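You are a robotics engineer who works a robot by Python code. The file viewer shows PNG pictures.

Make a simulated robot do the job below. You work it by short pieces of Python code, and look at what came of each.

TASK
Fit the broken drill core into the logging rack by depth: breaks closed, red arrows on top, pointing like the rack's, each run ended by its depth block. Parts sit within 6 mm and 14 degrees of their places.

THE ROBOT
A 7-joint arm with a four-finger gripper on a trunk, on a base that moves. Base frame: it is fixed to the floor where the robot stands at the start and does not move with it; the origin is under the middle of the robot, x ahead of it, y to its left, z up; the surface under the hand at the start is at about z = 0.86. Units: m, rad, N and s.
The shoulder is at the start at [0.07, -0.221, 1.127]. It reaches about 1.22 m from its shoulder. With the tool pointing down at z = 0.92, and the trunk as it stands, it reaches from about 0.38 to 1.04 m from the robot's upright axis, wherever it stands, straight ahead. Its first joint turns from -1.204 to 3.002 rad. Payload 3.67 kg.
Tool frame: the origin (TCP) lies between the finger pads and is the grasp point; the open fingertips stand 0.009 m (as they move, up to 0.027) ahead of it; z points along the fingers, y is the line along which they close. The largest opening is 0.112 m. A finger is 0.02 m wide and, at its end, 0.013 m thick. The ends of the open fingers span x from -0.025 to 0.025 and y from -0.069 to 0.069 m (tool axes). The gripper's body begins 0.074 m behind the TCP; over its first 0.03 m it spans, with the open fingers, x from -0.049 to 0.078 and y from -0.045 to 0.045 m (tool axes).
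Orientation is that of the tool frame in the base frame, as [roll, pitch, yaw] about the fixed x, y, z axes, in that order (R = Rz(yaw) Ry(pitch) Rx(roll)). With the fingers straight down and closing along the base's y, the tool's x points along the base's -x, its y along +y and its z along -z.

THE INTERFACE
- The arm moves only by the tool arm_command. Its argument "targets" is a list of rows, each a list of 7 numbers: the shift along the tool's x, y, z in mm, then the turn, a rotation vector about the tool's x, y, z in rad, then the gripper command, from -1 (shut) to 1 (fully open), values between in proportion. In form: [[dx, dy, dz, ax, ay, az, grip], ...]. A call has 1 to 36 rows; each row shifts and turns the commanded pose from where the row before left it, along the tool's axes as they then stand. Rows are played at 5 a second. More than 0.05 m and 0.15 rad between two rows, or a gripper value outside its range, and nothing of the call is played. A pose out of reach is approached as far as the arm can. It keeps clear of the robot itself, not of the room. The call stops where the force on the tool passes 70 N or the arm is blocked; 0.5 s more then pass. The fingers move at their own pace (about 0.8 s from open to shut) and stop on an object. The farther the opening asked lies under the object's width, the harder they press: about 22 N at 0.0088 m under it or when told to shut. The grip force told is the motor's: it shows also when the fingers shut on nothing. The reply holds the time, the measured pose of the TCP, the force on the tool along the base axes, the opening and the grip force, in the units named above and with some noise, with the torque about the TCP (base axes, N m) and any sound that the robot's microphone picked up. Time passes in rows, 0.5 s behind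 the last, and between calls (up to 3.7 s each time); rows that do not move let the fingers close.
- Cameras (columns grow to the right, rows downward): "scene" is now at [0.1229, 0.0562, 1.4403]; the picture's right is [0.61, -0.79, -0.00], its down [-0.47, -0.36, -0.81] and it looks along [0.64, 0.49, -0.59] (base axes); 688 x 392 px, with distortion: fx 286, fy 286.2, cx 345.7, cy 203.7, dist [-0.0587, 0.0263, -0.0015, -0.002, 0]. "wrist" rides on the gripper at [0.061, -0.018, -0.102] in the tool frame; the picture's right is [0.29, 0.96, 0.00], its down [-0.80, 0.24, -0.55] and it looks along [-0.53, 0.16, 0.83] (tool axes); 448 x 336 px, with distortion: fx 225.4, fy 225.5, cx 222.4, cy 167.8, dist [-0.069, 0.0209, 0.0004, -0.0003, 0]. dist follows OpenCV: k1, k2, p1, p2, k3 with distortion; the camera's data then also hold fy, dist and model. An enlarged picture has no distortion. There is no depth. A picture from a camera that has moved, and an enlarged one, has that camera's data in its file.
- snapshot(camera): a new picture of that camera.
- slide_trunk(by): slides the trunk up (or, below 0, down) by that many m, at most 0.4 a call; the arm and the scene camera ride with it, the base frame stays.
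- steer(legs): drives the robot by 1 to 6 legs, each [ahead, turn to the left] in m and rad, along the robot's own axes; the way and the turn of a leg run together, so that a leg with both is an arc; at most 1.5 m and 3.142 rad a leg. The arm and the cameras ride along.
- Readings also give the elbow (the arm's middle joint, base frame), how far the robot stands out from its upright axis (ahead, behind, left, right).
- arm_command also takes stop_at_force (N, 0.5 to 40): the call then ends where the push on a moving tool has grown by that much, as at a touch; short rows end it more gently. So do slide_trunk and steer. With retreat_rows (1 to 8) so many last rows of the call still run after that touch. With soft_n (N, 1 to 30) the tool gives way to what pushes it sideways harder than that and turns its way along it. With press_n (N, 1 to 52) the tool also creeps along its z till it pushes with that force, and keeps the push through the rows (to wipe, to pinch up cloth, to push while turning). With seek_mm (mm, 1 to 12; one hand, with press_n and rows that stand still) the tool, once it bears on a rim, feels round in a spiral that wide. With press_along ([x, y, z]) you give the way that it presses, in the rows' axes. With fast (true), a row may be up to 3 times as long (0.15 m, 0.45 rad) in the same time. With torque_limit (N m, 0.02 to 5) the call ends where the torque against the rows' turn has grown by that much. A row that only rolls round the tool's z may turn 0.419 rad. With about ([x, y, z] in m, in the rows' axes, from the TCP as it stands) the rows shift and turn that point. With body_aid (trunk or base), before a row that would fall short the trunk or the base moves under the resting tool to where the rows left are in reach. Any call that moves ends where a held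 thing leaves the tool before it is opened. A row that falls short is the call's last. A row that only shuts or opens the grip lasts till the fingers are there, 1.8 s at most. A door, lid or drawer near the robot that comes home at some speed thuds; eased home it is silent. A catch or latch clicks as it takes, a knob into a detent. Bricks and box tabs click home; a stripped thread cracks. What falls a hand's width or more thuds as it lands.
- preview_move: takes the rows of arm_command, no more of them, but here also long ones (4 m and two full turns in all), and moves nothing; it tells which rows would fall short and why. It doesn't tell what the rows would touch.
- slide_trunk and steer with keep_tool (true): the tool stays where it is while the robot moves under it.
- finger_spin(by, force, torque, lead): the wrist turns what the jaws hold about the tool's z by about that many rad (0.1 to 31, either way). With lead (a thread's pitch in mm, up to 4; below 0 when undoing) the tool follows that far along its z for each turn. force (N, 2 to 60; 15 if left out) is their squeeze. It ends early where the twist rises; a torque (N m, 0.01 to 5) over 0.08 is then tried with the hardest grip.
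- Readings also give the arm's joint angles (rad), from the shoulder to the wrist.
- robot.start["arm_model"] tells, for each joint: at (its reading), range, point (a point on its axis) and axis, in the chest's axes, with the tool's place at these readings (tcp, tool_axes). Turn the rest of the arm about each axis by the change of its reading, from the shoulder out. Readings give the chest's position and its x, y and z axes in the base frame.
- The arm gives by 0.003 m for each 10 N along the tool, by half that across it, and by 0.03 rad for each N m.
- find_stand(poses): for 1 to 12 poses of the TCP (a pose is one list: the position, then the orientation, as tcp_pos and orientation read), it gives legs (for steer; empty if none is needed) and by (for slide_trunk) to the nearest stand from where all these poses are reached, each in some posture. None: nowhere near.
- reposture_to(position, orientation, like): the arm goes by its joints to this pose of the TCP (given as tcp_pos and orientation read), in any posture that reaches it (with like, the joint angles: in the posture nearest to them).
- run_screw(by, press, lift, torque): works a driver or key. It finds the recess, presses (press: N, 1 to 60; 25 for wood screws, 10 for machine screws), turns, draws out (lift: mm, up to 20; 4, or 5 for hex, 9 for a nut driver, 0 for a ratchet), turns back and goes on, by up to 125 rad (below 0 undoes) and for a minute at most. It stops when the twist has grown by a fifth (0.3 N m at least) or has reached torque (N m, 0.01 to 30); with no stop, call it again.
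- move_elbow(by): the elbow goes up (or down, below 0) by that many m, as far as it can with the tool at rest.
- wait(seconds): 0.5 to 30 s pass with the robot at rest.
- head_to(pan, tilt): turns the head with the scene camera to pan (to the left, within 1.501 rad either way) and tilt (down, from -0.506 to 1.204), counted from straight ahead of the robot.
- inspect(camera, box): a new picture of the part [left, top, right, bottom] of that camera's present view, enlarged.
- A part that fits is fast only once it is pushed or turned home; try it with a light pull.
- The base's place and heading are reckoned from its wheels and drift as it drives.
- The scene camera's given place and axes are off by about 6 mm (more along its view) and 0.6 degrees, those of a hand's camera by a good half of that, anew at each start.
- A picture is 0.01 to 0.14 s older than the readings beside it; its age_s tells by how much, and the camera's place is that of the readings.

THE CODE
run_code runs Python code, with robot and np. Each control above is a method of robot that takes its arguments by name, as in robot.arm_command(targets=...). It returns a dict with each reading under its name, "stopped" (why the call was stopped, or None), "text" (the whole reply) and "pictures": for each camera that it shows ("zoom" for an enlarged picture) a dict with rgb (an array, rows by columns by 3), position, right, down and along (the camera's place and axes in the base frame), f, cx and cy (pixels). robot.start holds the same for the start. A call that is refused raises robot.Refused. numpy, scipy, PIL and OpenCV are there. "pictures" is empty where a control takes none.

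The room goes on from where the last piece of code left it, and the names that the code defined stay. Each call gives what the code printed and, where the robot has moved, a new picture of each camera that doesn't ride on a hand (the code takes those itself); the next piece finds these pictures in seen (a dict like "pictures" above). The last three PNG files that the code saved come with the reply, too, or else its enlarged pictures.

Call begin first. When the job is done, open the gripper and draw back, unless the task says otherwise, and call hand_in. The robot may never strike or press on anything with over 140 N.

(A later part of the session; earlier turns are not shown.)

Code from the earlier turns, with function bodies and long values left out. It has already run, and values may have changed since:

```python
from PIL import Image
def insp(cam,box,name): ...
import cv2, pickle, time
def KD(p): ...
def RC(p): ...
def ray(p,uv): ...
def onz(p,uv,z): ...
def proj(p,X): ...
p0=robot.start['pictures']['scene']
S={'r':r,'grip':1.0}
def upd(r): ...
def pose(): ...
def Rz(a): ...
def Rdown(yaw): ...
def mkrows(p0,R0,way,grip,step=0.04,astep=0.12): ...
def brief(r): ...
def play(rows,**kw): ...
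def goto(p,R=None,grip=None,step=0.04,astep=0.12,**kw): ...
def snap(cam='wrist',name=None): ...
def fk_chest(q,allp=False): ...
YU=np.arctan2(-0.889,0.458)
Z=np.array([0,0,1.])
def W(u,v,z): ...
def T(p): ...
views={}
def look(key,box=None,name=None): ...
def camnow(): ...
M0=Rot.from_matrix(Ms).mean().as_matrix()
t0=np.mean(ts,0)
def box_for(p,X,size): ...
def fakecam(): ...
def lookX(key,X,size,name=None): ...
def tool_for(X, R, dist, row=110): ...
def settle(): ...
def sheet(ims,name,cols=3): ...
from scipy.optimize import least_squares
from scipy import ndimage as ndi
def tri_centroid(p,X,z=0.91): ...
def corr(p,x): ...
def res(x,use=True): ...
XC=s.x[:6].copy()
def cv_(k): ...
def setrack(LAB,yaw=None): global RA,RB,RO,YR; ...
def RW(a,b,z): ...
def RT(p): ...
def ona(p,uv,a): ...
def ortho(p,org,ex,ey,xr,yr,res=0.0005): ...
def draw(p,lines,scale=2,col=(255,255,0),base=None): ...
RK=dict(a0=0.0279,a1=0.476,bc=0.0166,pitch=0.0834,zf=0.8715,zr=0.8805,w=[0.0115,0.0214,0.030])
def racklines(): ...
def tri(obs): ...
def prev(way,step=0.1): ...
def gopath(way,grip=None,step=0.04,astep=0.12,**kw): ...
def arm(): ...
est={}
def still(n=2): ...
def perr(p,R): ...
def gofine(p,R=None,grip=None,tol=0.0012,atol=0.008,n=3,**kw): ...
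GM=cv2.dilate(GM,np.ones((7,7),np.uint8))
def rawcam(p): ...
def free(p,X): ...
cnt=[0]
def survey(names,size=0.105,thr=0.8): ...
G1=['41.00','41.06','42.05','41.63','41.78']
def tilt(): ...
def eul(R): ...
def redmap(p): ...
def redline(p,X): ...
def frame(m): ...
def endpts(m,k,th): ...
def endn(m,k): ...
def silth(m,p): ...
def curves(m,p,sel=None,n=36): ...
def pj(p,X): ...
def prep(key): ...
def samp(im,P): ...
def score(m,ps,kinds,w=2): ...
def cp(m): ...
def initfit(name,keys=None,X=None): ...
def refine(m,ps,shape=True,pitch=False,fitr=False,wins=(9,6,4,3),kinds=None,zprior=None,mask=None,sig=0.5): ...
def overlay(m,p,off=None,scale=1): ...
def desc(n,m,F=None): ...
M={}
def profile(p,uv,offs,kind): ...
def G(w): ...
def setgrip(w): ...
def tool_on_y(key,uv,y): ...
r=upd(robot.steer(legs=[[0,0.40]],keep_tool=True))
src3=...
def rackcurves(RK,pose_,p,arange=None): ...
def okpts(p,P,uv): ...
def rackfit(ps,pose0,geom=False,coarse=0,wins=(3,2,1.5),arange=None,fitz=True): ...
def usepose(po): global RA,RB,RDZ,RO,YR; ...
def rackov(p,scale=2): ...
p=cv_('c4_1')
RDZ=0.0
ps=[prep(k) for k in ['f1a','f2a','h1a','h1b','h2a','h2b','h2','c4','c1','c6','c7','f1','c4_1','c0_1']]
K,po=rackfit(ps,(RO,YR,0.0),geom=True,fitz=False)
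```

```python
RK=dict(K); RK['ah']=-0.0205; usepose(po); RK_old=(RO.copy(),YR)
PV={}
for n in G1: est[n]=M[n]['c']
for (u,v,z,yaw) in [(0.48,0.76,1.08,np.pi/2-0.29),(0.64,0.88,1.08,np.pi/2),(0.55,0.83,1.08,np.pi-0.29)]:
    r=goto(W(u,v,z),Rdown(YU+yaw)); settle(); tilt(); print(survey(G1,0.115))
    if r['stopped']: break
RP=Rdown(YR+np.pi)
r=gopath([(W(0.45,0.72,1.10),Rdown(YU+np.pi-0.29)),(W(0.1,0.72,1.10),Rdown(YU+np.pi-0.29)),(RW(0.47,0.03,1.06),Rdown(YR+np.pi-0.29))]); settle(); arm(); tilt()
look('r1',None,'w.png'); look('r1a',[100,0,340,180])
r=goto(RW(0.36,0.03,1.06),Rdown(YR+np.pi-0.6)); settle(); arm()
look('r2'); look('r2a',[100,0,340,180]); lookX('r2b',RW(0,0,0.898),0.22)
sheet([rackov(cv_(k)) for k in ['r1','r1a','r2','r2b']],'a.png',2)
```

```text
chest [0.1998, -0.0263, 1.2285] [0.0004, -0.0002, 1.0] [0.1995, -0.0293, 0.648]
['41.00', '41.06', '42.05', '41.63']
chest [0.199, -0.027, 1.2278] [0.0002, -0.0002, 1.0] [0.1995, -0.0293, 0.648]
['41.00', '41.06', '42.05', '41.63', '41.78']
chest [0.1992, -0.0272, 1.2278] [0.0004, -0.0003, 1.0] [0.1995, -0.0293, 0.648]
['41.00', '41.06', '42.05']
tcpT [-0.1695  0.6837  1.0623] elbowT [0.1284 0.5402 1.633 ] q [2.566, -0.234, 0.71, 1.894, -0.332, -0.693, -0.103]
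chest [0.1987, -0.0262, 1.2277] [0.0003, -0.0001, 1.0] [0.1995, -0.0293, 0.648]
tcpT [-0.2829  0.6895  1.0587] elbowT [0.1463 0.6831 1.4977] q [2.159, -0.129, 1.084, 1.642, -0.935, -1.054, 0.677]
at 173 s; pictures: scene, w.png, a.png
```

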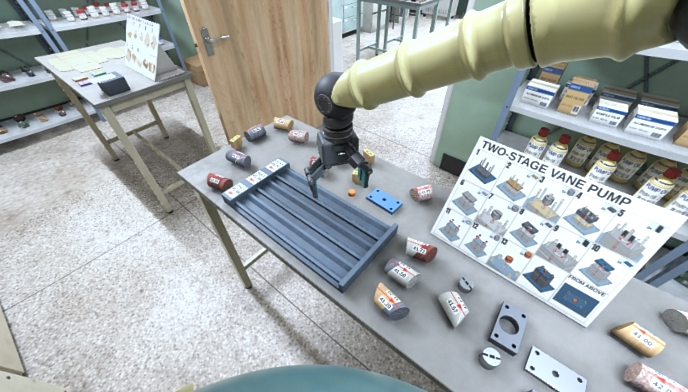

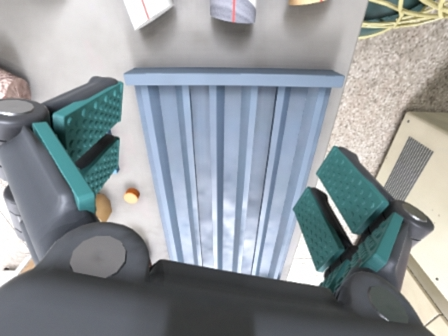

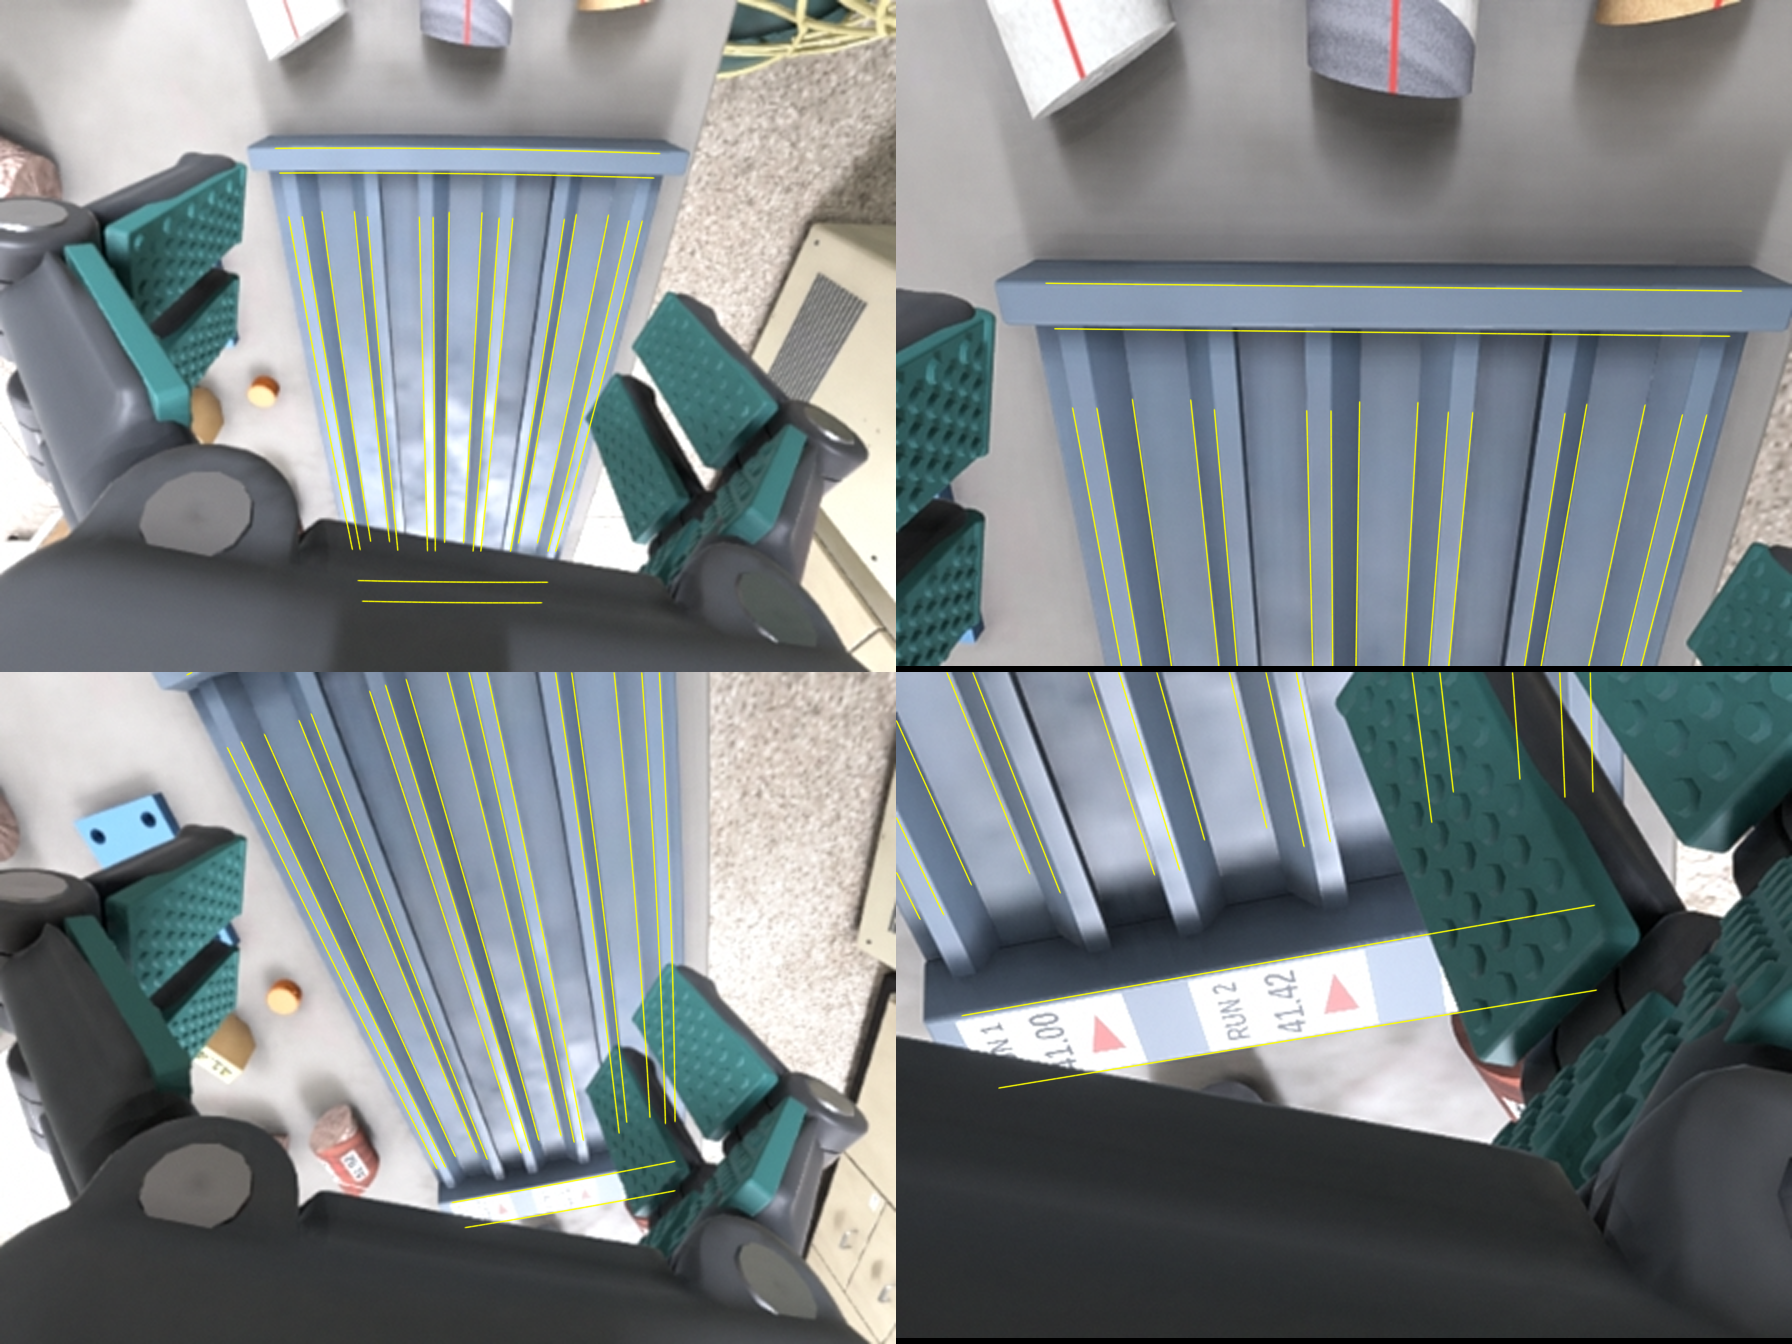

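```python
ps=[prep(k) for k in ['r1','r1a','r2','r2a','r2b']]
K,po=rackfit(ps,(RO,YR,0.0),wins=(4,3,2,1.5)); usepose(po); print(po)
ims=[]
for n in G1:
    ps=[prep(k) for k in PV[n]]
    desc(n+' old',M[n]); m=refine(M[n],ps,shape=False,wins=(14,9,6,4,3),zprior=0.8823); desc(n,m); M[n]=m; est[n]=m['c']
    ims.append(overlay(m,ps[0],m['off'][0]))
ims.append(rackov(cv_('r1a'),1))
sheet(ims,'a.png',3)
```

```text
rack rms 0.62 n 1881 dx [-0.25 -1.6   0.72  0.67] off 0.6
(array([0.2987, 0.8739, 0.    ]), np.float64(-1.1178431479218247), np.float64(0.0006749502511069012))
41.00 old c [0.4295 0.8485 0.8822] yaw(rack) 167.0 roll -0.1 pitch 0.0 r 23.7 L 59.2 e [ 0.   -0.    0.29 -0.19] rms 0.15
41.00 c [0.4294 0.849  0.8821] yaw(rack) 166.9 roll -0.0 pitch 0.0 r 23.7 L 59.2 e [ 0.   -0.    0.29 -0.19] rms 0.08
41.06 old c [0.5675 0.8036 0.8818] yaw(rack) -33.4 roll 0.4 pitch 0.0 r 23.7 L 59.5 e [ 0.28 -0.22  0.12 -0.17] rms 0.08
41.06 c [0.5678 0.8039 0.8817] yaw(rack) -33.6 roll 0.4 pitch 0.0 r 23.7 L 59.5 e [ 0.28 -0.22  0.12 -0.17] rms 0.10
42.05 old c [0.4571 0.7606 0.8814] yaw(rack) -179.7 roll 1.3 pitch 0.0 r 23.8 L 69.3 e [ 0.27 -0.1   0.11  0.01] rms 0.35
42.05 c [0.4575 0.7612 0.8815] yaw(rack) -180.0 roll 0.9 pitch 0.0 r 23.8 L 69.3 e [ 0.27 -0.1   0.11  0.01] rms 0.41
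41.63 old c [0.5297 0.9618 0.8823] yaw(rack) -158.3 roll 0.1 pitch 0.0 r 23.8 L 79.3 e [-0.42 -0.02 -0.26 -0.06] rms 0.13
41.63 c [0.5298 0.9626 0.8822] yaw(rack) -158.4 roll -0.1 pitch 0.0 r 23.8 L 79.3 e [-0.42 -0.02 -0.26 -0.06] rms 0.09
41.78 old c [0.6527 0.9197 0.8819] yaw(rack) -162.7 roll 0.3 pitch 0.0 r 23.8 L 59.0 e [ 0.43 -0.25 -0.    0.01] rms 0.13
41.78 c [0.6527 0.921  0.8822] yaw(rack) -162.7 roll 0.6 pitch 0.0 r 23.8 L 59.0 e [ 0.43 -0.25 -0.    0.01] rms 0.21
at 173 s; pictures: a.png
```

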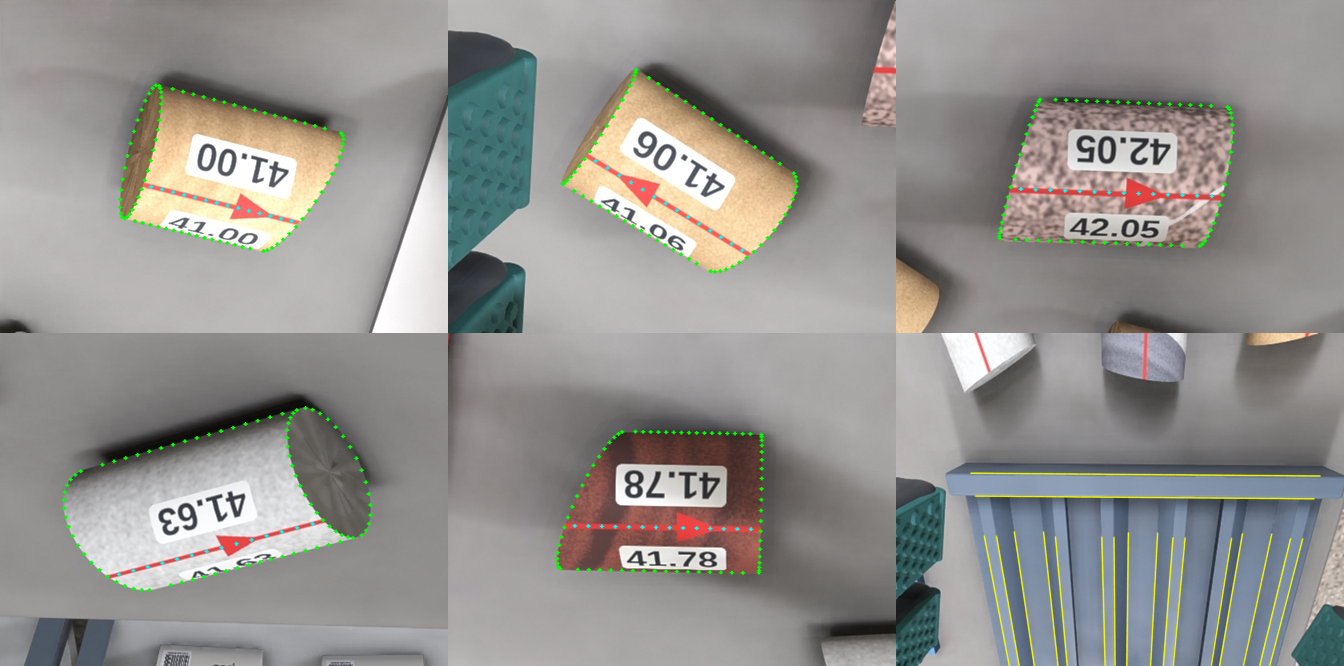

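```python
print(T(onz(p0,[(572,291),(598,283),(587,308),(617,303)],0.89)))
GH=0.015   # TCP above the core axis
def wrap(a): return (a+np.pi)%(2*np.pi)-np.pi
n='42.05'; m=M[n]; Rg=Rdown(m['yaw'])
r=gopath([(RW(0.47,0.03,1.08),RP),(W(0.1,0.72,1.08),RP),(m['c']*[1,1,0]+Z*1.08,Rg)],grip=G(0.072)); arm()
r=gofine(m['c']+Z*0.075,Rg); brief(r); print(perr(m['c']+Z*0.075,Rg)); tilt()
look('pre',None); p=prep('pre'); Image.fromarray(overlay(m,p,scale=2)).save('w.png')
r=upd(robot.head_to(pan=-0.6,tilt=0.8))
```

```text
[[0.4557 0.6276 0.89  ]
 [0.5294 0.6638 0.89  ]
 [0.4688 0.584  0.89  ]
 [0.5427 0.61   0.89  ]]
tcpT [0.4573 0.7608 1.0785] elbowT [0.8124 0.4351 1.2905] q [2.574, 1.435, 0.663, 2.218, -1.421, -1.569, -0.649]
t 182.1 p [0.8861, -0.0572, 0.9553] o [3.141, 0.009, -1.118] F [0.6, 0.5, 0.2] w 0.0715 gf 0.0 stop None
(np.float64(0.001465196068373106), np.float64(0.009028095371974786))
chest [0.1998, -0.0278, 1.2294] [0.0005, -0.0005, 1.0] [0.1995, -0.0293, 0.648]
at 184 s; pictures: scene, w.png
```

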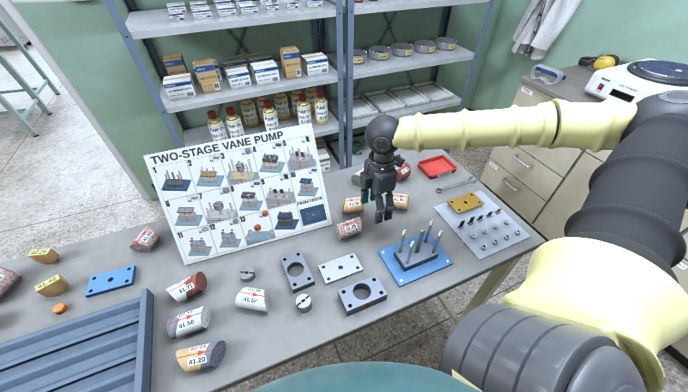

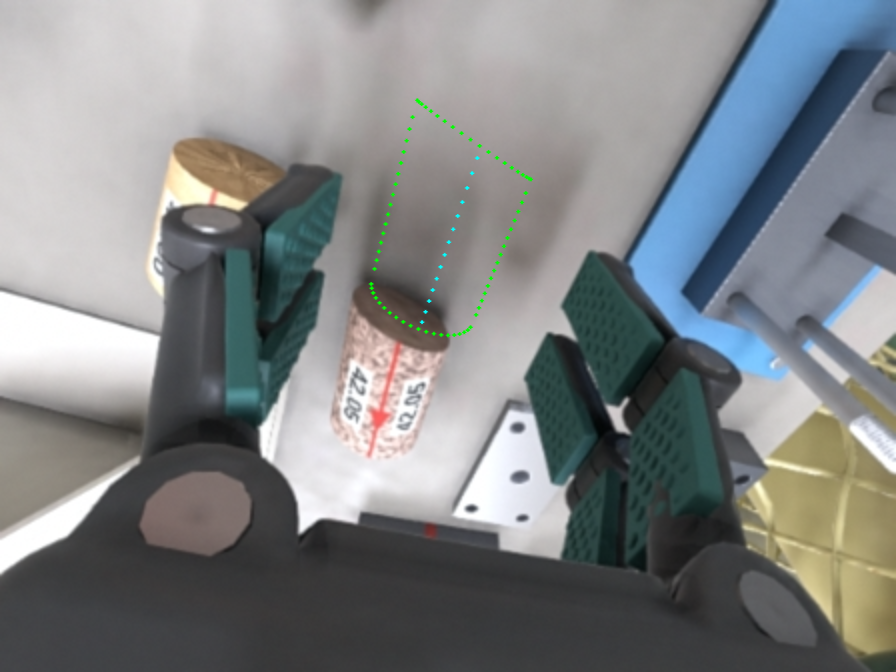

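```python
print(S['r']['text'])
p=cv_('pre')
print('42.05 line',T(onz(p,np.array([(399,343),(372,456)])/2,0.906)))
print('pins',T(onz(p,np.array([(735,300),(883,97)])/2,0.89)))
r=goto(W(0.47,0.76,1.08),Rdown(YU+np.pi-0.5)); settle(); arm(); tilt()
look('chk'); p=prep('chk'); im=None
for k in G1:
    q=dict(p); 
    if im is not None: q['rgb']=im
    im=overlay(M[k],q)
r=goto(W(0.5,0.76,1.1),Rdown(YU+np.pi/2)); settle(); arm(); tilt()
look('chk2'); p=prep('chk2'); im2=None
for k in G1:
    q=dict(p); 
    if im2 is not None: q['rgb']=im2
    im2=overlay(M[k],q)
sheet([cv2.resize(i,None,fx=2,fy=2) for i in (im,im2)],'a.png',2)
```

```text
time_s: 183.8
tcp_pos: [0.8861, -0.0573, 0.9551]
orientation: [3.141, 0.009, -1.118]
contact_force: [1.2, -0.7, -0.4]
torque: [0.0, 0.0, 0.0]
width: 0.0715
gripper_force: 0.1
joint angles: [2.396, 1.421, 0.567, 2.222, -1.588, -1.354, -0.63]
elbow: [0.7675, -0.5153, 1.2784]
trunk travel left (down, up): [-0.676, 0.164]
robot x, y, heading: [0.1995, -0.0293, 0.648]
stands out: [0.589, 0.28, 0.3, 0.823]
chest position: [0.1999, -0.0278, 1.2294]
chest axes: [[0.7963, 0.6049, -0.0002], [-0.6049, 0.7963, 0.0007], [0.0006, -0.0005, 1.0]]
head pan, tilt: [-0.599, 0.798]
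42.05 line [[0.4142 0.7683 0.906 ]
 [0.344  0.7662 0.906 ]]
pins [[0.4648 0.6354 0.89  ]
 [0.5465 0.6349 0.89  ]]
tcpT [0.4719 0.7605 1.0824] elbowT [0.8173 0.427  1.2824] q [2.595, 1.461, 0.66, 2.208, -1.426, -1.606, -0.197]
chest [0.2, -0.0277, 1.2294] [0.0007, -0.0004, 1.0] [0.1995, -0.0293, 0.648]
tcpT [0.4986 0.7601 1.0992] elbowT [0.8207 0.4097 1.2597] q [2.658, 1.517, 0.66, 2.182, -1.429, -1.686, 0.817]
chest [0.2, -0.0278, 1.2294] [0.0006, -0.0005, 1.0] [0.1995, -0.0293, 0.648]
at 188 s; pictures: scene, a.png
```

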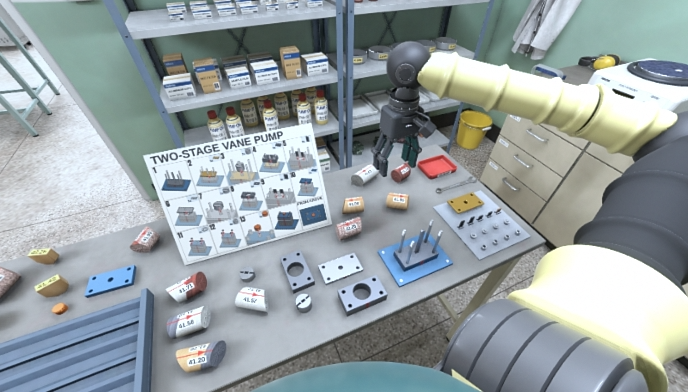

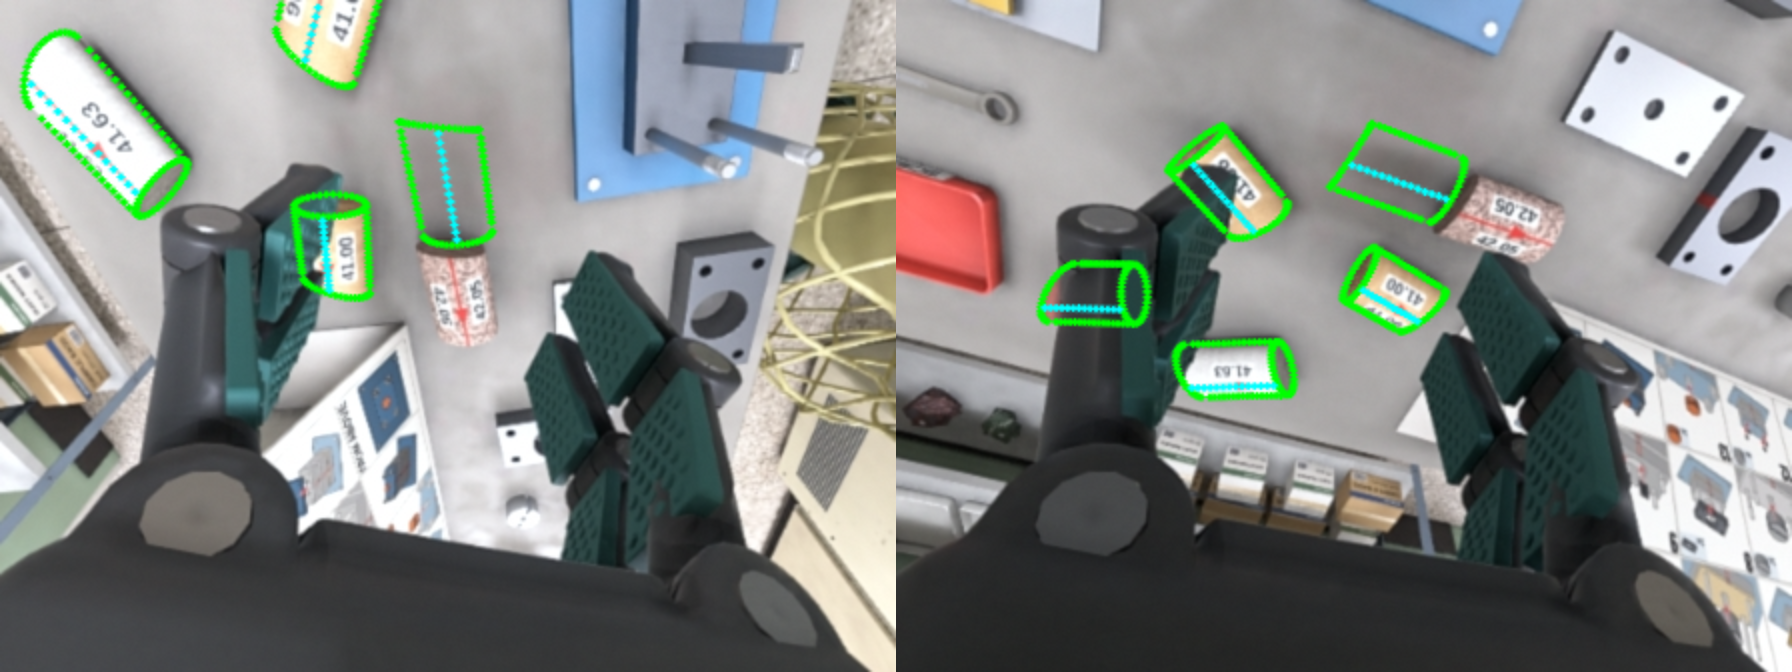

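```python
print('poster corner',T(onz(cv_('chk'),np.array([(406,323)])/2,0.86)))
r=upd(robot.slide_trunk(by=0.15)); arm()
r=upd(robot.reposture_to(position=[float(x) for x in W(0.5,0.74,1.25)],orientation=eul(Rdown(YU+np.pi/2)),like=[2.7,0.15,-0.4,2.1,0.05,-0.65,-0.4])); brief(r); arm(); tilt()
setgrip(0.112)
n='42.05'; est[n]=W(0.379,0.767,0.8823); PV[n]=[]
for (u,v,z,yaw) in [(0.44,0.76,1.08,np.pi/2),(0.38,0.72,1.06,np.pi/2-0.29),(0.42,0.75,1.04,np.pi-0.29)]:
    r=goto(W(u,v,z),Rdown(YU+yaw)); settle(); arm(); print(survey([n],0.115))
m=cp(M[n]); m['c']=est[n].copy(); ps=[prep(k) for k in PV[n]]
m=refine(m,ps,shape=False,wins=(14,9,6,4,3),zprior=0.8823); desc(n,m); M[n]=m
sheet([overlay(m,p,o) for p,o in zip(ps,m['off'])],'a.png',3)
```

```text
poster corner [[0.3435 0.8194 0.86  ]]
tcpT [0.4989 0.7601 1.2485] elbowT [0.8244 0.4092 1.4084] q [2.625, 1.52, 0.696, 2.183, -1.429, -1.691, 0.826]
t 196.6 p [0.8873, -0.1059, 1.2502] o [-3.141, -0.001, -2.663] F [-0.3, 0.3, 0.5] w 0.0715 gf 0.0 stop None
tcpT [0.5005 0.7403 1.2502] elbowT [0.3662 0.4757 1.8528] q [2.813, 0.122, -0.541, 2.224, 0.12, -0.578, -0.48]
chest [0.1995, -0.0272, 1.3771] [0.0004, -0.0004, 1.0] [0.1995, -0.0293, 0.648]
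tcpT [0.4393 0.7599 1.0805] elbowT [0.385  0.6206 1.7592] q [2.491, 0.215, -0.347, 2.227, 0.19, -0.241, -0.408]
['42.05']
tcpT [0.3805 0.7202 1.0598] elbowT [0.3474 0.6305 1.7548] q [2.464, 0.159, -0.257, 2.335, 0.372, -0.12, -0.208]
['42.05']
tcpT [0.4203 0.7502 1.0412] elbowT [0.4238 0.6437 1.7305] q [2.436, 0.302, -0.258, 2.244, -0.367, -0.15, -1.133]
['42.05']
42.05 c [0.3769 0.7678 0.8818] yaw(rack) -178.3 roll 0.8 pitch 0.0 r 23.8 L 69.3 e [ 0.27 -0.1   0.11  0.01] rms 0.28
at 205 s; pictures: scene, a.png
```

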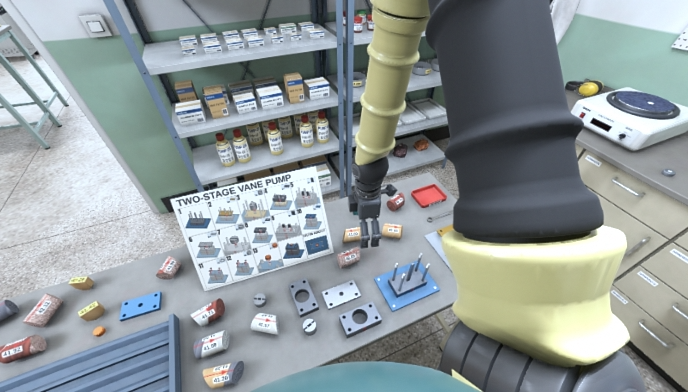

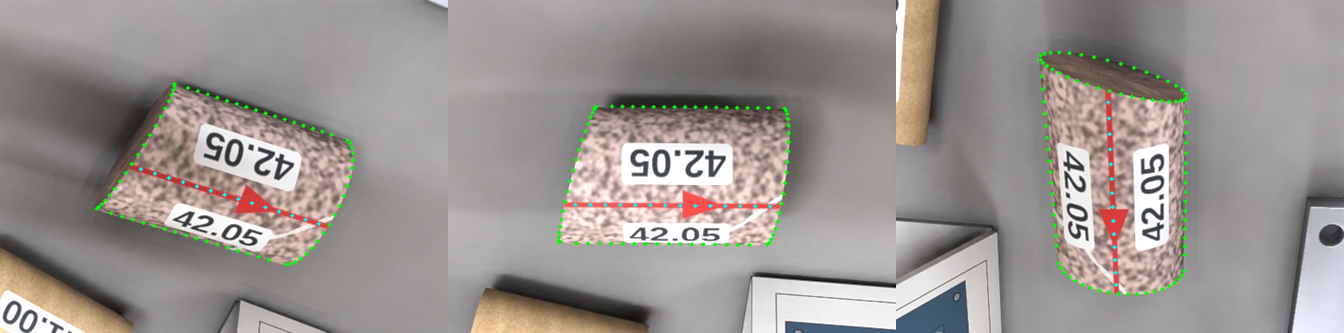

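```python
src4='''
BODY=np.zeros((336,448),np.uint8)
cv2.fillPoly(BODY,[np.array([(0,285),(30,268),(55,238),(97,220),(125,222),(145,238),(152,262),(160,258),(335,286),(350,270),(380,268),(402,290),(448,335),(0,336)],np.int32)],1)
def tipz(w): return np.interp(w,[0,0.048,0.072,0.112],[0.027,0.025,0.020,0.009])
_fm={}
def fmask(w):
    key=round(w*1000)
    if key in _fm: return _fm[key]
    Mk=BODY.copy(); cam=corr(dict(position=t0,right=M0[:,0],down=M0[:,1],along=M0[:,2]),XC); cam=rawcam(cam); tz=tipz(w)
    for sg in (-1,1):
        for sec in ([(w/2,tz),(w/2+0.013,tz),(w/2+0.022,tz-0.055),(w/2,tz-0.055)],[(w/2,tz-0.055),(w/2+0.022,tz-0.055),(0.04,-0.074),(0.022,-0.074)]):
            P=np.array([(x,sg*y,z) for x in (-0.025,0.027) for y,z in sec]); uv=proj(cam,P)
            cv2.fillConvexPoly(Mk,cv2.convexHull(np.clip(uv,-500,900).astype(np.int32)),1)
    _fm[key]=cv2.dilate(Mk,np.ones((5,5),np.uint8)); return _fm[key]
def free(p,X):
    X=np.array(X).reshape(-1,3); w=p.get('w',0.112); Mk=GM if w>0.105 else fmask(w)
    uv=proj(rawcam(p),X); front=(X-p['position'])@np.array(p['along'])>0.03
    ok=(uv[:,0]>1)&(uv[:,0]<446)&(uv[:,1]>1)&(uv[:,1]<334)&front
    i=np.clip(np.round(uv).astype(int),0,[447,335])
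    return ok&(Mk[i[:,1],i[:,0]]==0)
def look(key,box=None,name=None):
    if box is None: p=snap('wrist',name)
    else:
        r=upd(robot.inspect(camera='wrist',box=[float(x) for x in box])); p=r['pictures']['zoom']
        if name: Image.fromarray(p['rgb']).save(name)
    p=dict(p); p['tcp'],p['Rt']=pose(); p['w']=S['r']['width']; views[key]=p
    return p
def shot(tag,X,size):
    cnt[0]+=1; key=f'{tag}_{cnt[0]}'; look(key,box_for(corr(fakecam(),XC),X,size)); return key
def support(m,p):
    # share of model points that lie on a picture edge
    n=0;k=0;nr=0;kr=0; px=p['f']/np.linalg.norm(m['c']-p['position'])/1000; offs=np.arange(-1.0*px,1.0*px+0.1,0.5)
    for kind,P in curves(m,p):
        if kind[0]=='b': continue
        uv=pj(p,P); ok=okpts(p,P,uv); g,_=profile(p,uv,offs,kind)
        if kind=='r': nr+=ok.sum(); kr+=(g.max(1)[ok]>7).sum()
        else: n+=ok.sum(); k+=(g.max(1)[ok]>2.5).sum()
    return k/max(n,1),kr/max(nr,1)
def check(n,zp):
    m=M[n]; key=shot(n,m['c'],0.11); p=prep(key)
    q=refine(m,[p],shape=False,wins=(7,4,3),zprior=zp,sig=0.01); d=frame(m).T@(q['c']-m['c'])*1000; su=support(q,p)
    print('check',n,'d(mm)',d.round(1),'dyaw %.1f droll %.1f'%(np.degrees(q['yaw']-m['yaw']),np.degrees(q['roll']-m['roll'])),'support',np.round(su,2))
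    good=np.abs(d).max()<2.5 and su[0]>0.6 and su[1]>0.8
    return good,q,overlay(q,p)
'''
open('fit4.py','w').write(src4); exec(src4)
r=upd(robot.slide_trunk(by=-0.085,keep_tool=True)); arm()
m=M[n]; Rg=Rdown(m['yaw']); ax=frame(m)[:,0]
r=gofine(m['c']+Z*0.075-ax*0.003,Rg,grip=G(0.064)); brief(r); arm()
good,q,im=check(n,0.8823); print(good)
look('pre'); a=views['pre']['rgb'].copy(); a[fmask(views['pre']['w'])>0]//=2
sheet([im,a],'a.png',2)
```

```text
tcpT [0.4202 0.7503 1.0413] elbowT [0.435  0.5677 1.7081] q [2.63, 0.298, -0.272, 2.274, -0.384, -0.312, -1.122]
t 210.8 p [0.8564, 0.0135, 0.9562] o [3.137, 0.006, -1.09] F [-0.1, 0.7, -0.1] w 0.0637 gf 0.0 stop None
tcpT [0.3802 0.7675 0.9562] elbowT [0.4108 0.65   1.6412] q [2.419, 0.286, -0.169, 2.215, -0.506, -0.194, -1.222]
check 42.05 d(mm) [-1.2 -0.6  1.2] dyaw 0.1 droll -1.3 support [0.99 1.  ]
True
at 211 s; pictures: scene, a.png
```

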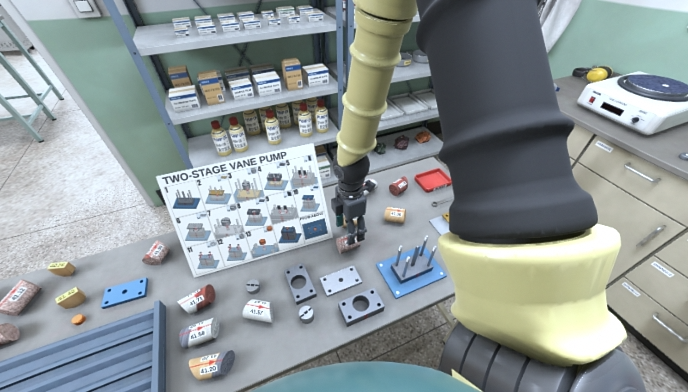

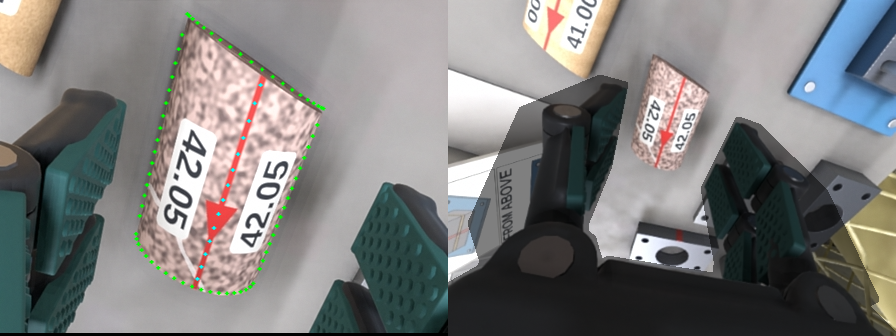

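```python
GP=q['c'].copy(); GP[2]=0.8823+GH; GP-=ax*0.003
r=goto(GP,Rg,step=0.01,stop_at_force=6); brief(r)
if not r['stopped']:
    r=gofine(GP,Rg,n=2); print(perr(GP,Rg))
    r=setgrip(0.03); r=still(2); brief(r); gp=pose()
    k1=shot('held',q['c'],0.09)
    r=goto(GP+Z*0.05,Rg,step=0.015); r=still(3); brief(r)
    tp,Rt=pose(); h=cp(q); h['c']=tp+Rt@gp[1].T@(q['c']-gp[0])
    k2=shot('held',h['c'],0.09)
    sheet([overlay(q,prep(k1)),overlay(h,prep(k2))],'a.png',2)
```

```text
t 213.6 p [0.8595, 0.0133, 0.8975] o [-3.14, 0.002, -1.089] F [-0.8, -0.5, 1.1] w 0.0637 gf 0.0 stop None
(np.float64(0.0008491443223979246), np.float64(0.003574483225796069))
t 216.4 p [0.8584, 0.0138, 0.8976] o [-3.14, 0.005, -1.09] F [0.7, 1.0, -1.0] w 0.0472 gf 21.7 stop None
t 218.4 p [0.8578, 0.0132, 0.9463] o [-3.141, -0.005, -1.09] F [1.3, 0.3, -2.9] w 0.0472 gf 21.7 stop None
at 218 s; pictures: scene, a.png
```

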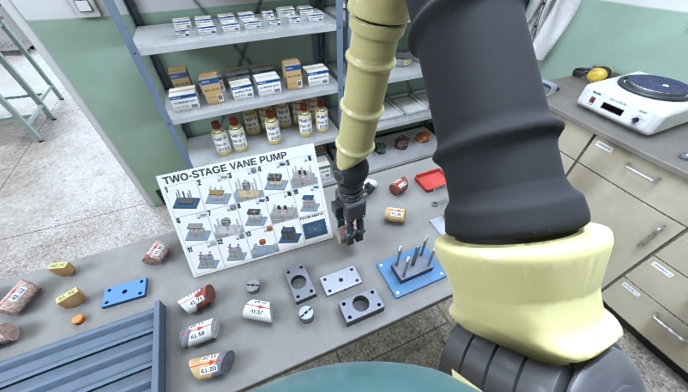

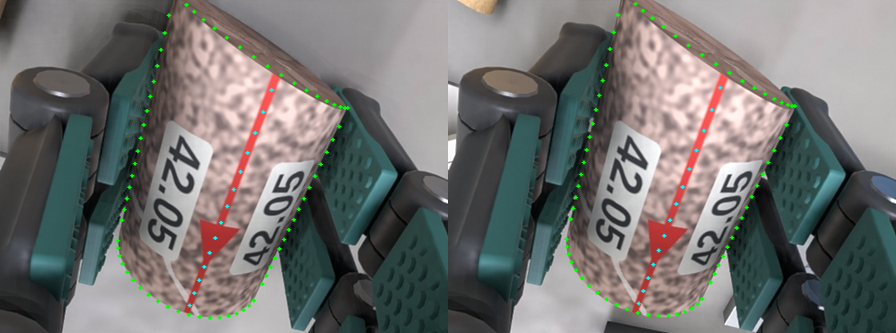

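```python
def chb(run): return RK['bc']+(2-run)*RK['pitch']
ZA=0.8928
RP=Rdown(YR+np.pi)
tp,Rt=pose()
tgt=RW(0.42,chb(3),ZA+GH)
r=gopath([(tp*[1,1,0]+Z*1.06,Rt),(W(0.1,0.72,1.06),RP),(tgt*[1,1,0]+Z*1.04,RP)],step=0.035); brief(r); arm()
r=gofine(tgt+Z*0.04,RP); brief(r); arm(); tilt()
look('pl'); Image.fromarray(rackov(cv_('pl'))).save('a.png')
r=upd(robot.head_to(pan=0.3,tilt=0.85))
```

```text
t 226.7 p [0.4208, 0.4653, 1.0409] o [-3.141, 0.006, -1.118] F [0.4, -0.1, -2.7] w 0.0472 gf 21.9 stop None
tcpT [-0.2209  0.5872  1.0409] elbowT [0.1376 0.6654 1.5815] q [2.211, -0.168, 1.011, 1.941, -1.047, -0.808, 0.33]
t 229.9 p [0.421, 0.4666, 0.9474] o [3.14, 0.0, -1.115] F [-0.3, -0.4, -2.3] w 0.0472 gf 22.3 stop None
tcpT [-0.222   0.5879  0.9474] elbowT [0.0887 0.6749 1.5297] q [2.115, -0.26, 0.892, 1.906, -1.147, -0.691, 0.394]
chest [0.1992, -0.0261, 1.2922] [0.0001, 0.0003, 1.0] [0.1995, -0.0293, 0.648]
at 232 s; pictures: scene, a.png
```

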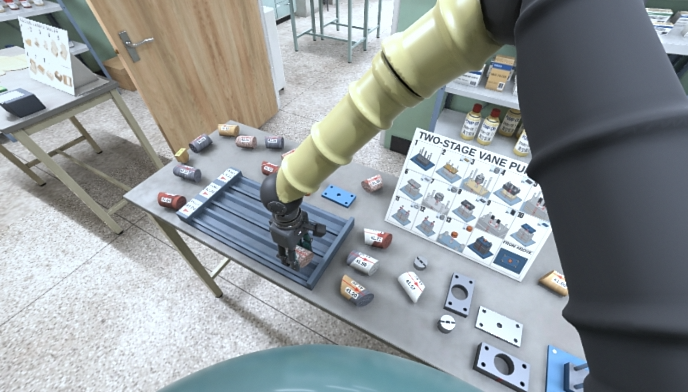

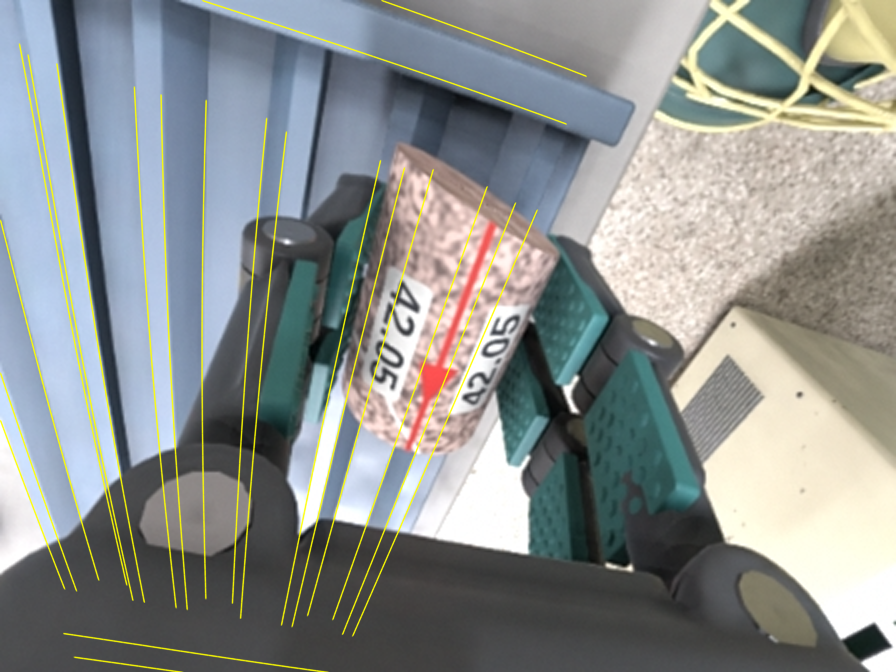

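```python
r=gofine(tgt+Z*0.008,RP,step=0.012); brief(r)
r=goto(tgt-Z*0.004,RP,step=0.002,stop_at_force=3); print(r['text'])
r=still(3); brief(r); print(RT(pose()[0]))
```

```text
t 234.0 p [0.421, 0.4662, 0.9162] o [3.141, 0.006, -1.117] F [0.7, -0.1, -3.0] w 0.0472 gf 21.6 stop None
STOPPED stopped in row 6: the force on the tool changed by as much as was asked; the commanded pose now lies on the row's line, as far along as the tool got
time_s: 235.7
tcp_pos: [0.4224, 0.4652, 0.91]
orientation: [3.141, 0.008, -1.119]
contact_force: [-0.8, 0.2, -2.4]
torque: [-0.03, 0.02, 0.0]
width: 0.0472
gripper_force: 22.5
joint angles: [2.014, -0.251, 0.881, 1.888, -1.283, -0.712, 0.475]
elbow: [0.6574, 0.244, 1.4862]
joints allow a turn about the tool's z of: [1.047, -3.491]
trunk travel left (down, up): [-0.741, 0.099]
robot x, y, heading: [0.1995, -0.0293, 0.648]
stands out: [0.616, 0.28, 0.321, 0.303]
chest position: [0.1988, -0.0269, 1.2943]
chest axes: [[0.7963, 0.6049, -0.0005], [-0.6049, 0.7963, 0.0003], [0.0006, 0.0001, 1.0]]
head pan, tilt: [0.302, 0.85]
stopped in row 6: the force on the tool changed by as much as was asked; the commanded pose now lies on the row's line, as far along as the tool got
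t 236.3 p [0.4221, 0.4651, 0.91] o [3.141, 0.006, -1.117] F [0.2, -0.1, -3.2] w 0.0472 gf 22.1 stop None
[ 0.4216 -0.0679  0.91  ]
at 236 s; pictures: scene
```

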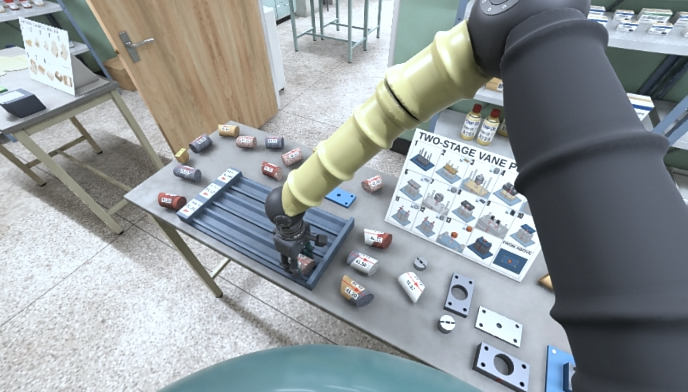

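```python
def nudge(d,n=3,**kw):
    _,Rt=pose(); v=Rt.T@np.array(d)*1000
    return upd(robot.arm_command(targets=[[*map(float,v),0,0,0,S['grip']]]+[[0,0,0,0,0,0,S['grip']]]*n,**kw))
for i in range(5):
    r=nudge(-Z*0.001); print(RT(pose()[0]),r['contact_force'],r['torque'])
    if r['contact_force'][2]>0.5: break
print(r['text'][:400])
```

```text
[ 0.4215 -0.0679  0.9099] [0.4, -0.3, 0.6] [-0.06, -0.01, -0.03]
time_s: 237.2
tcp_pos: [0.4221, 0.4652, 0.9099]
orientation: [-3.14, 0.006, -1.116]
contact_force: [0.4, -0.3, 0.6]
mean force: [-0.18, 0.2, 0.37]
torque: [-0.06, -0.01, -0.03]
width: 0.0472
gripper_force: 21.8
joint angles: [2.012, -0.251, 0.881, 1.885, -1.281, -0.714, 0.471]
elbow: [0.6574, 0.244, 1.4862]
joints allow a turn about the tool's z of: [1.047, -3.491]
trunk travel left (down, up): [-
at 237 s; pictures: scene
```

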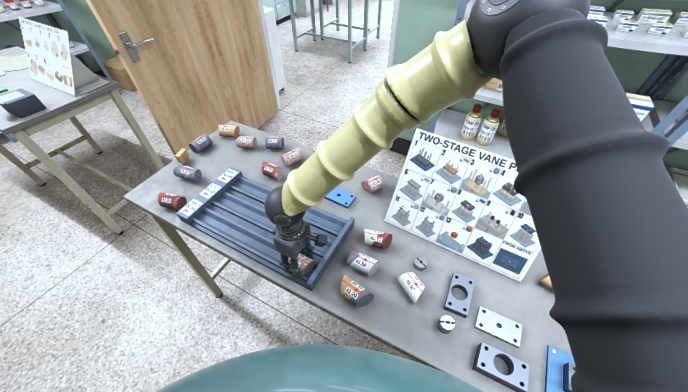

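```python
print(S['r'].keys())
r=setgrip(0.064); brief(r)
r=goto(pose()[0]+Z*0.065,step=0.015); settle()
m=cp(M[n]); m['c']=RW(0.42-0.003,chb(3),ZA); m['yaw']=YR+np.pi; m['roll']=0
ks=[shot(n,m['c'],0.12)]
r=goto(RW(0.40,chb(3)+0.06,1.0),RP,grip=1); settle(); ks.append(shot(n,m['c'],0.12)); look('r3')
r=goto(RW(0.40,chb(3)-0.01,1.02),Rdown(YR+np.pi-0.6),grip=1); settle(); ks.append(shot(n,m['c'],0.12)); look('r4')
ps=[prep(k) for k in ks]
m=refine(m,ps,shape=False,wins=(10,6,4,3),pitch=True); desc(n,m,RT); print(chb(3)); M[n]=m
sheet([overlay(m,p,o) for p,o in zip(ps,m['off'])],'a.png',3)
```

```text
dict_keys(['stopped', 'text', 'time_s', 'tcp_pos', 'orientation', 'contact_force', 'mean force', 'torque', 'width', 'gripper_force', 'joint angles', 'elbow', "joints allow a turn about the tool's z of", 'trunk travel left (down, up)', 'robot x, y, heading', 'stands out', 'chest position', 'chest axes', 'head pan, tilt', 'pictures'])
t 237.8 p [0.4212, 0.4671, 0.9084] o [-3.14, 0.006, -1.118] F [-0.4, -0.4, 0.0] w 0.0642 gf 0.0 stop None
42.05 c [ 0.4173 -0.0689  0.895 ] yaw(rack) -179.8 roll 0.9 pitch 0.4 r 23.8 L 69.3 e [ 0.27 -0.1   0.11  0.01] rms 0.25
-0.06764704654239574
at 243 s; pictures: scene, a.png
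```

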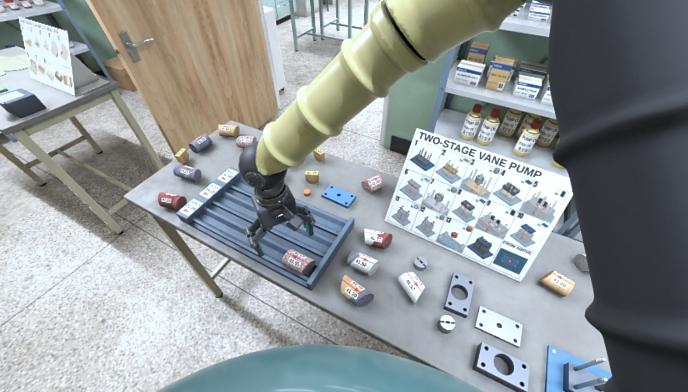

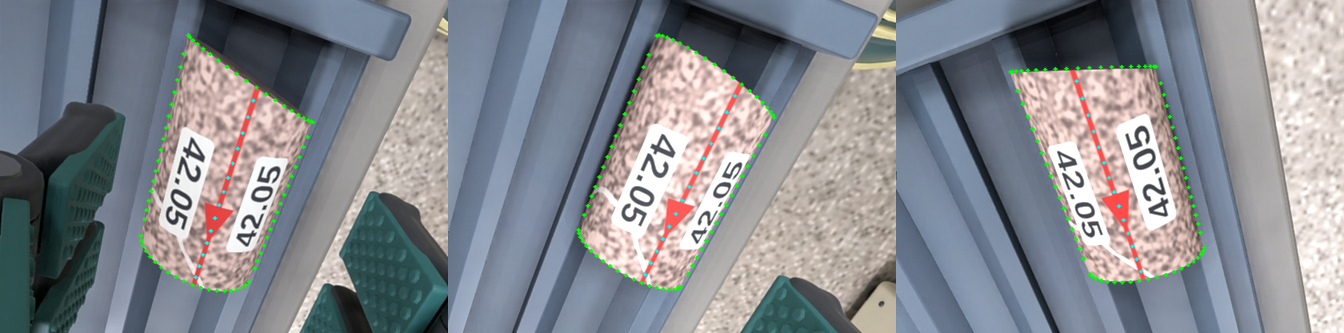

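```python
src5='''
ZT=0.8823; ZA=0.8945
class Halt(Exception): pass
def must(r):
    if r['stopped']: raise Halt(r['stopped'])
    return r
def mf(r): return np.array(r.get('mean force',r['contact_force']))
HELD={}; IMS=[]
def pick(n,flip=False,zp=None,ds=0.0,w=0.066,lift=0.06):
    m=M[n]; zp=ZT if zp is None else zp
    Rg=Rdown(m['yaw']+(np.pi if flip else 0)); ax=Rz(m['yaw'])[:,0]
    c=m['c']*[1,1,0]+Z*zp
    must(gofine(c+Z*0.075+ax*ds,Rg,grip=G(w),n=2))
    good,q,im=check(n,zp); IMS.append(im)
    if not good: raise Halt('piece not as expected')
    c=(q['c']+m['c'])/2*[1,1,0]+Z*zp; GP=c+Z*GH+ax*ds
    r=goto(GP,Rg,step=0.01,stop_at_force=7)
    if r['stopped']: brief(r); raise Halt('touched on the way down')
    must(gofine(GP,Rg,n=2,tol=0.001))
    setgrip(0.03); r=still(1); tp,Rt=pose()
    if not 0.044<r['width']<0.050: brief(r); raise Halt('odd width')
    HELD.clear(); HELD.update(n=n,flip=flip,ds=ds,c=Rt.T@(c-tp))
    r=must(goto(tp+Z*lift,Rg,step=0.015)); r=still(3); HELD['F0']=mf(r)
    print('picked',n,'w',r['width'],'F',mf(r),'in hand',(HELD['c']*1000).round(1))
def heldmodel():
    tp,Rt=pose(); h=cp(M[HELD['n']]); h['c']=tp+Rt@HELD['c']; d=Rt[:,0]*(1 if HELD['flip'] else -1)
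    h['yaw']=np.arctan2(d[1],d[0]); h['pitch']=-np.arcsin(d[2]); h['roll']=0.
    return h
def touchdown(tgt,R,F0,fz=2.0):
    must(gofine(tgt+Z*0.006,R,step=0.012,tol=0.001))
    r=goto(tgt,R,step=0.002,stop_at_force=4); r=still(2)
    for i in range(7):
        if mf(r)[2]-F0[2]>fz: break
        r=nudge(-Z*0.0008)
    else: brief(r); raise Halt('no support felt')
    print('down at',RT(pose()[0]),'dF',(mf(r)-F0).round(1))
def release(w=0.064,up=0.065):
    setgrip(w); must(goto(pose()[0]+Z*up,step=0.015))
def park(a,run,R):
    n=HELD['n']; cc=RW(a,chb(run)-0.0007,ZA); tgt=cc-R@(HELD['c']*[1,0,1])
    must(gofine(tgt+Z*0.04,R,n=1)); r=still(3); F0=mf(r)
    if abs(r['width']-0.0472)>0.003: raise Halt('lost it')
    touchdown(tgt,R,F0); h=heldmodel(); release(); h['c']=cc; h['pitch']=0; M[n]=h; settle()
    good,q,im=check(n,ZA); IMS.append(im); M[n]=q; desc(n,q,RT); est[n]=q['c']
def flush(name='a.png',cols=4):
    if IMS: sheet(IMS,name,min(cols,len(IMS)))
    IMS.clear()
'''
open('fit5.py','w').write(src5); exec(src5)
est['42.05']=M['42.05']['c']
def toright(n,flip):
    m=M[n]; Rg=Rdown(m['yaw']+(np.pi if flip else 0)); tp,Rt=pose(); uv=T(m['c'])
    must(gopath([(tp*[1,1,0]+Z*1.06,Rt),(W(0.1,0.73,1.06),Rdown(YR+np.pi-0.4)),(W(max(0.47,uv[0]-0.05),0.76,1.06),Rdown(YR+np.pi-0.4)),(m['c']*[1,1,0]+Z*1.06,Rg)],step=0.035)); arm(); tilt()
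def toleft(a,run):
    tp,Rt=pose(); uv=T(tp)
    must(gopath([(tp*[1,1,0]+Z*1.06,Rt),(W(max(0.47,uv[0]-0.05),0.76,1.06),Rdown(YR+np.pi-0.4)),(W(0.1,0.73,1.06),Rdown(YR+np.pi-0.4)),(RW(a,chb(run),1.04),RP)],step=0.035)); arm()
try:
    toright('41.00',False); pick('41.00')
finally: flush()
r=upd(robot.head_to(pan=-0.3,tilt=0.8))
```

```text
tcpT [0.4293 0.8485 1.0581] elbowT [0.7108 0.5375 1.5134] q [2.538, 0.998, 0.298, 2.039, -1.279, -1.044, -0.497]
chest [0.1985, -0.0279, 1.2941] [0.0001, -0.001, 1.0] [0.1995, -0.0293, 0.648]
check 41.00 d(mm) [ 1.1 -0.7  0.5] dyaw 0.0 droll 0.0 support [0.99 1.  ]
picked 41.00 w 0.0473 F [-0.08  0.07 -2.66] in hand [-0.6 -0.4 15.2]
at 261 s; pictures: scene, a.png
```

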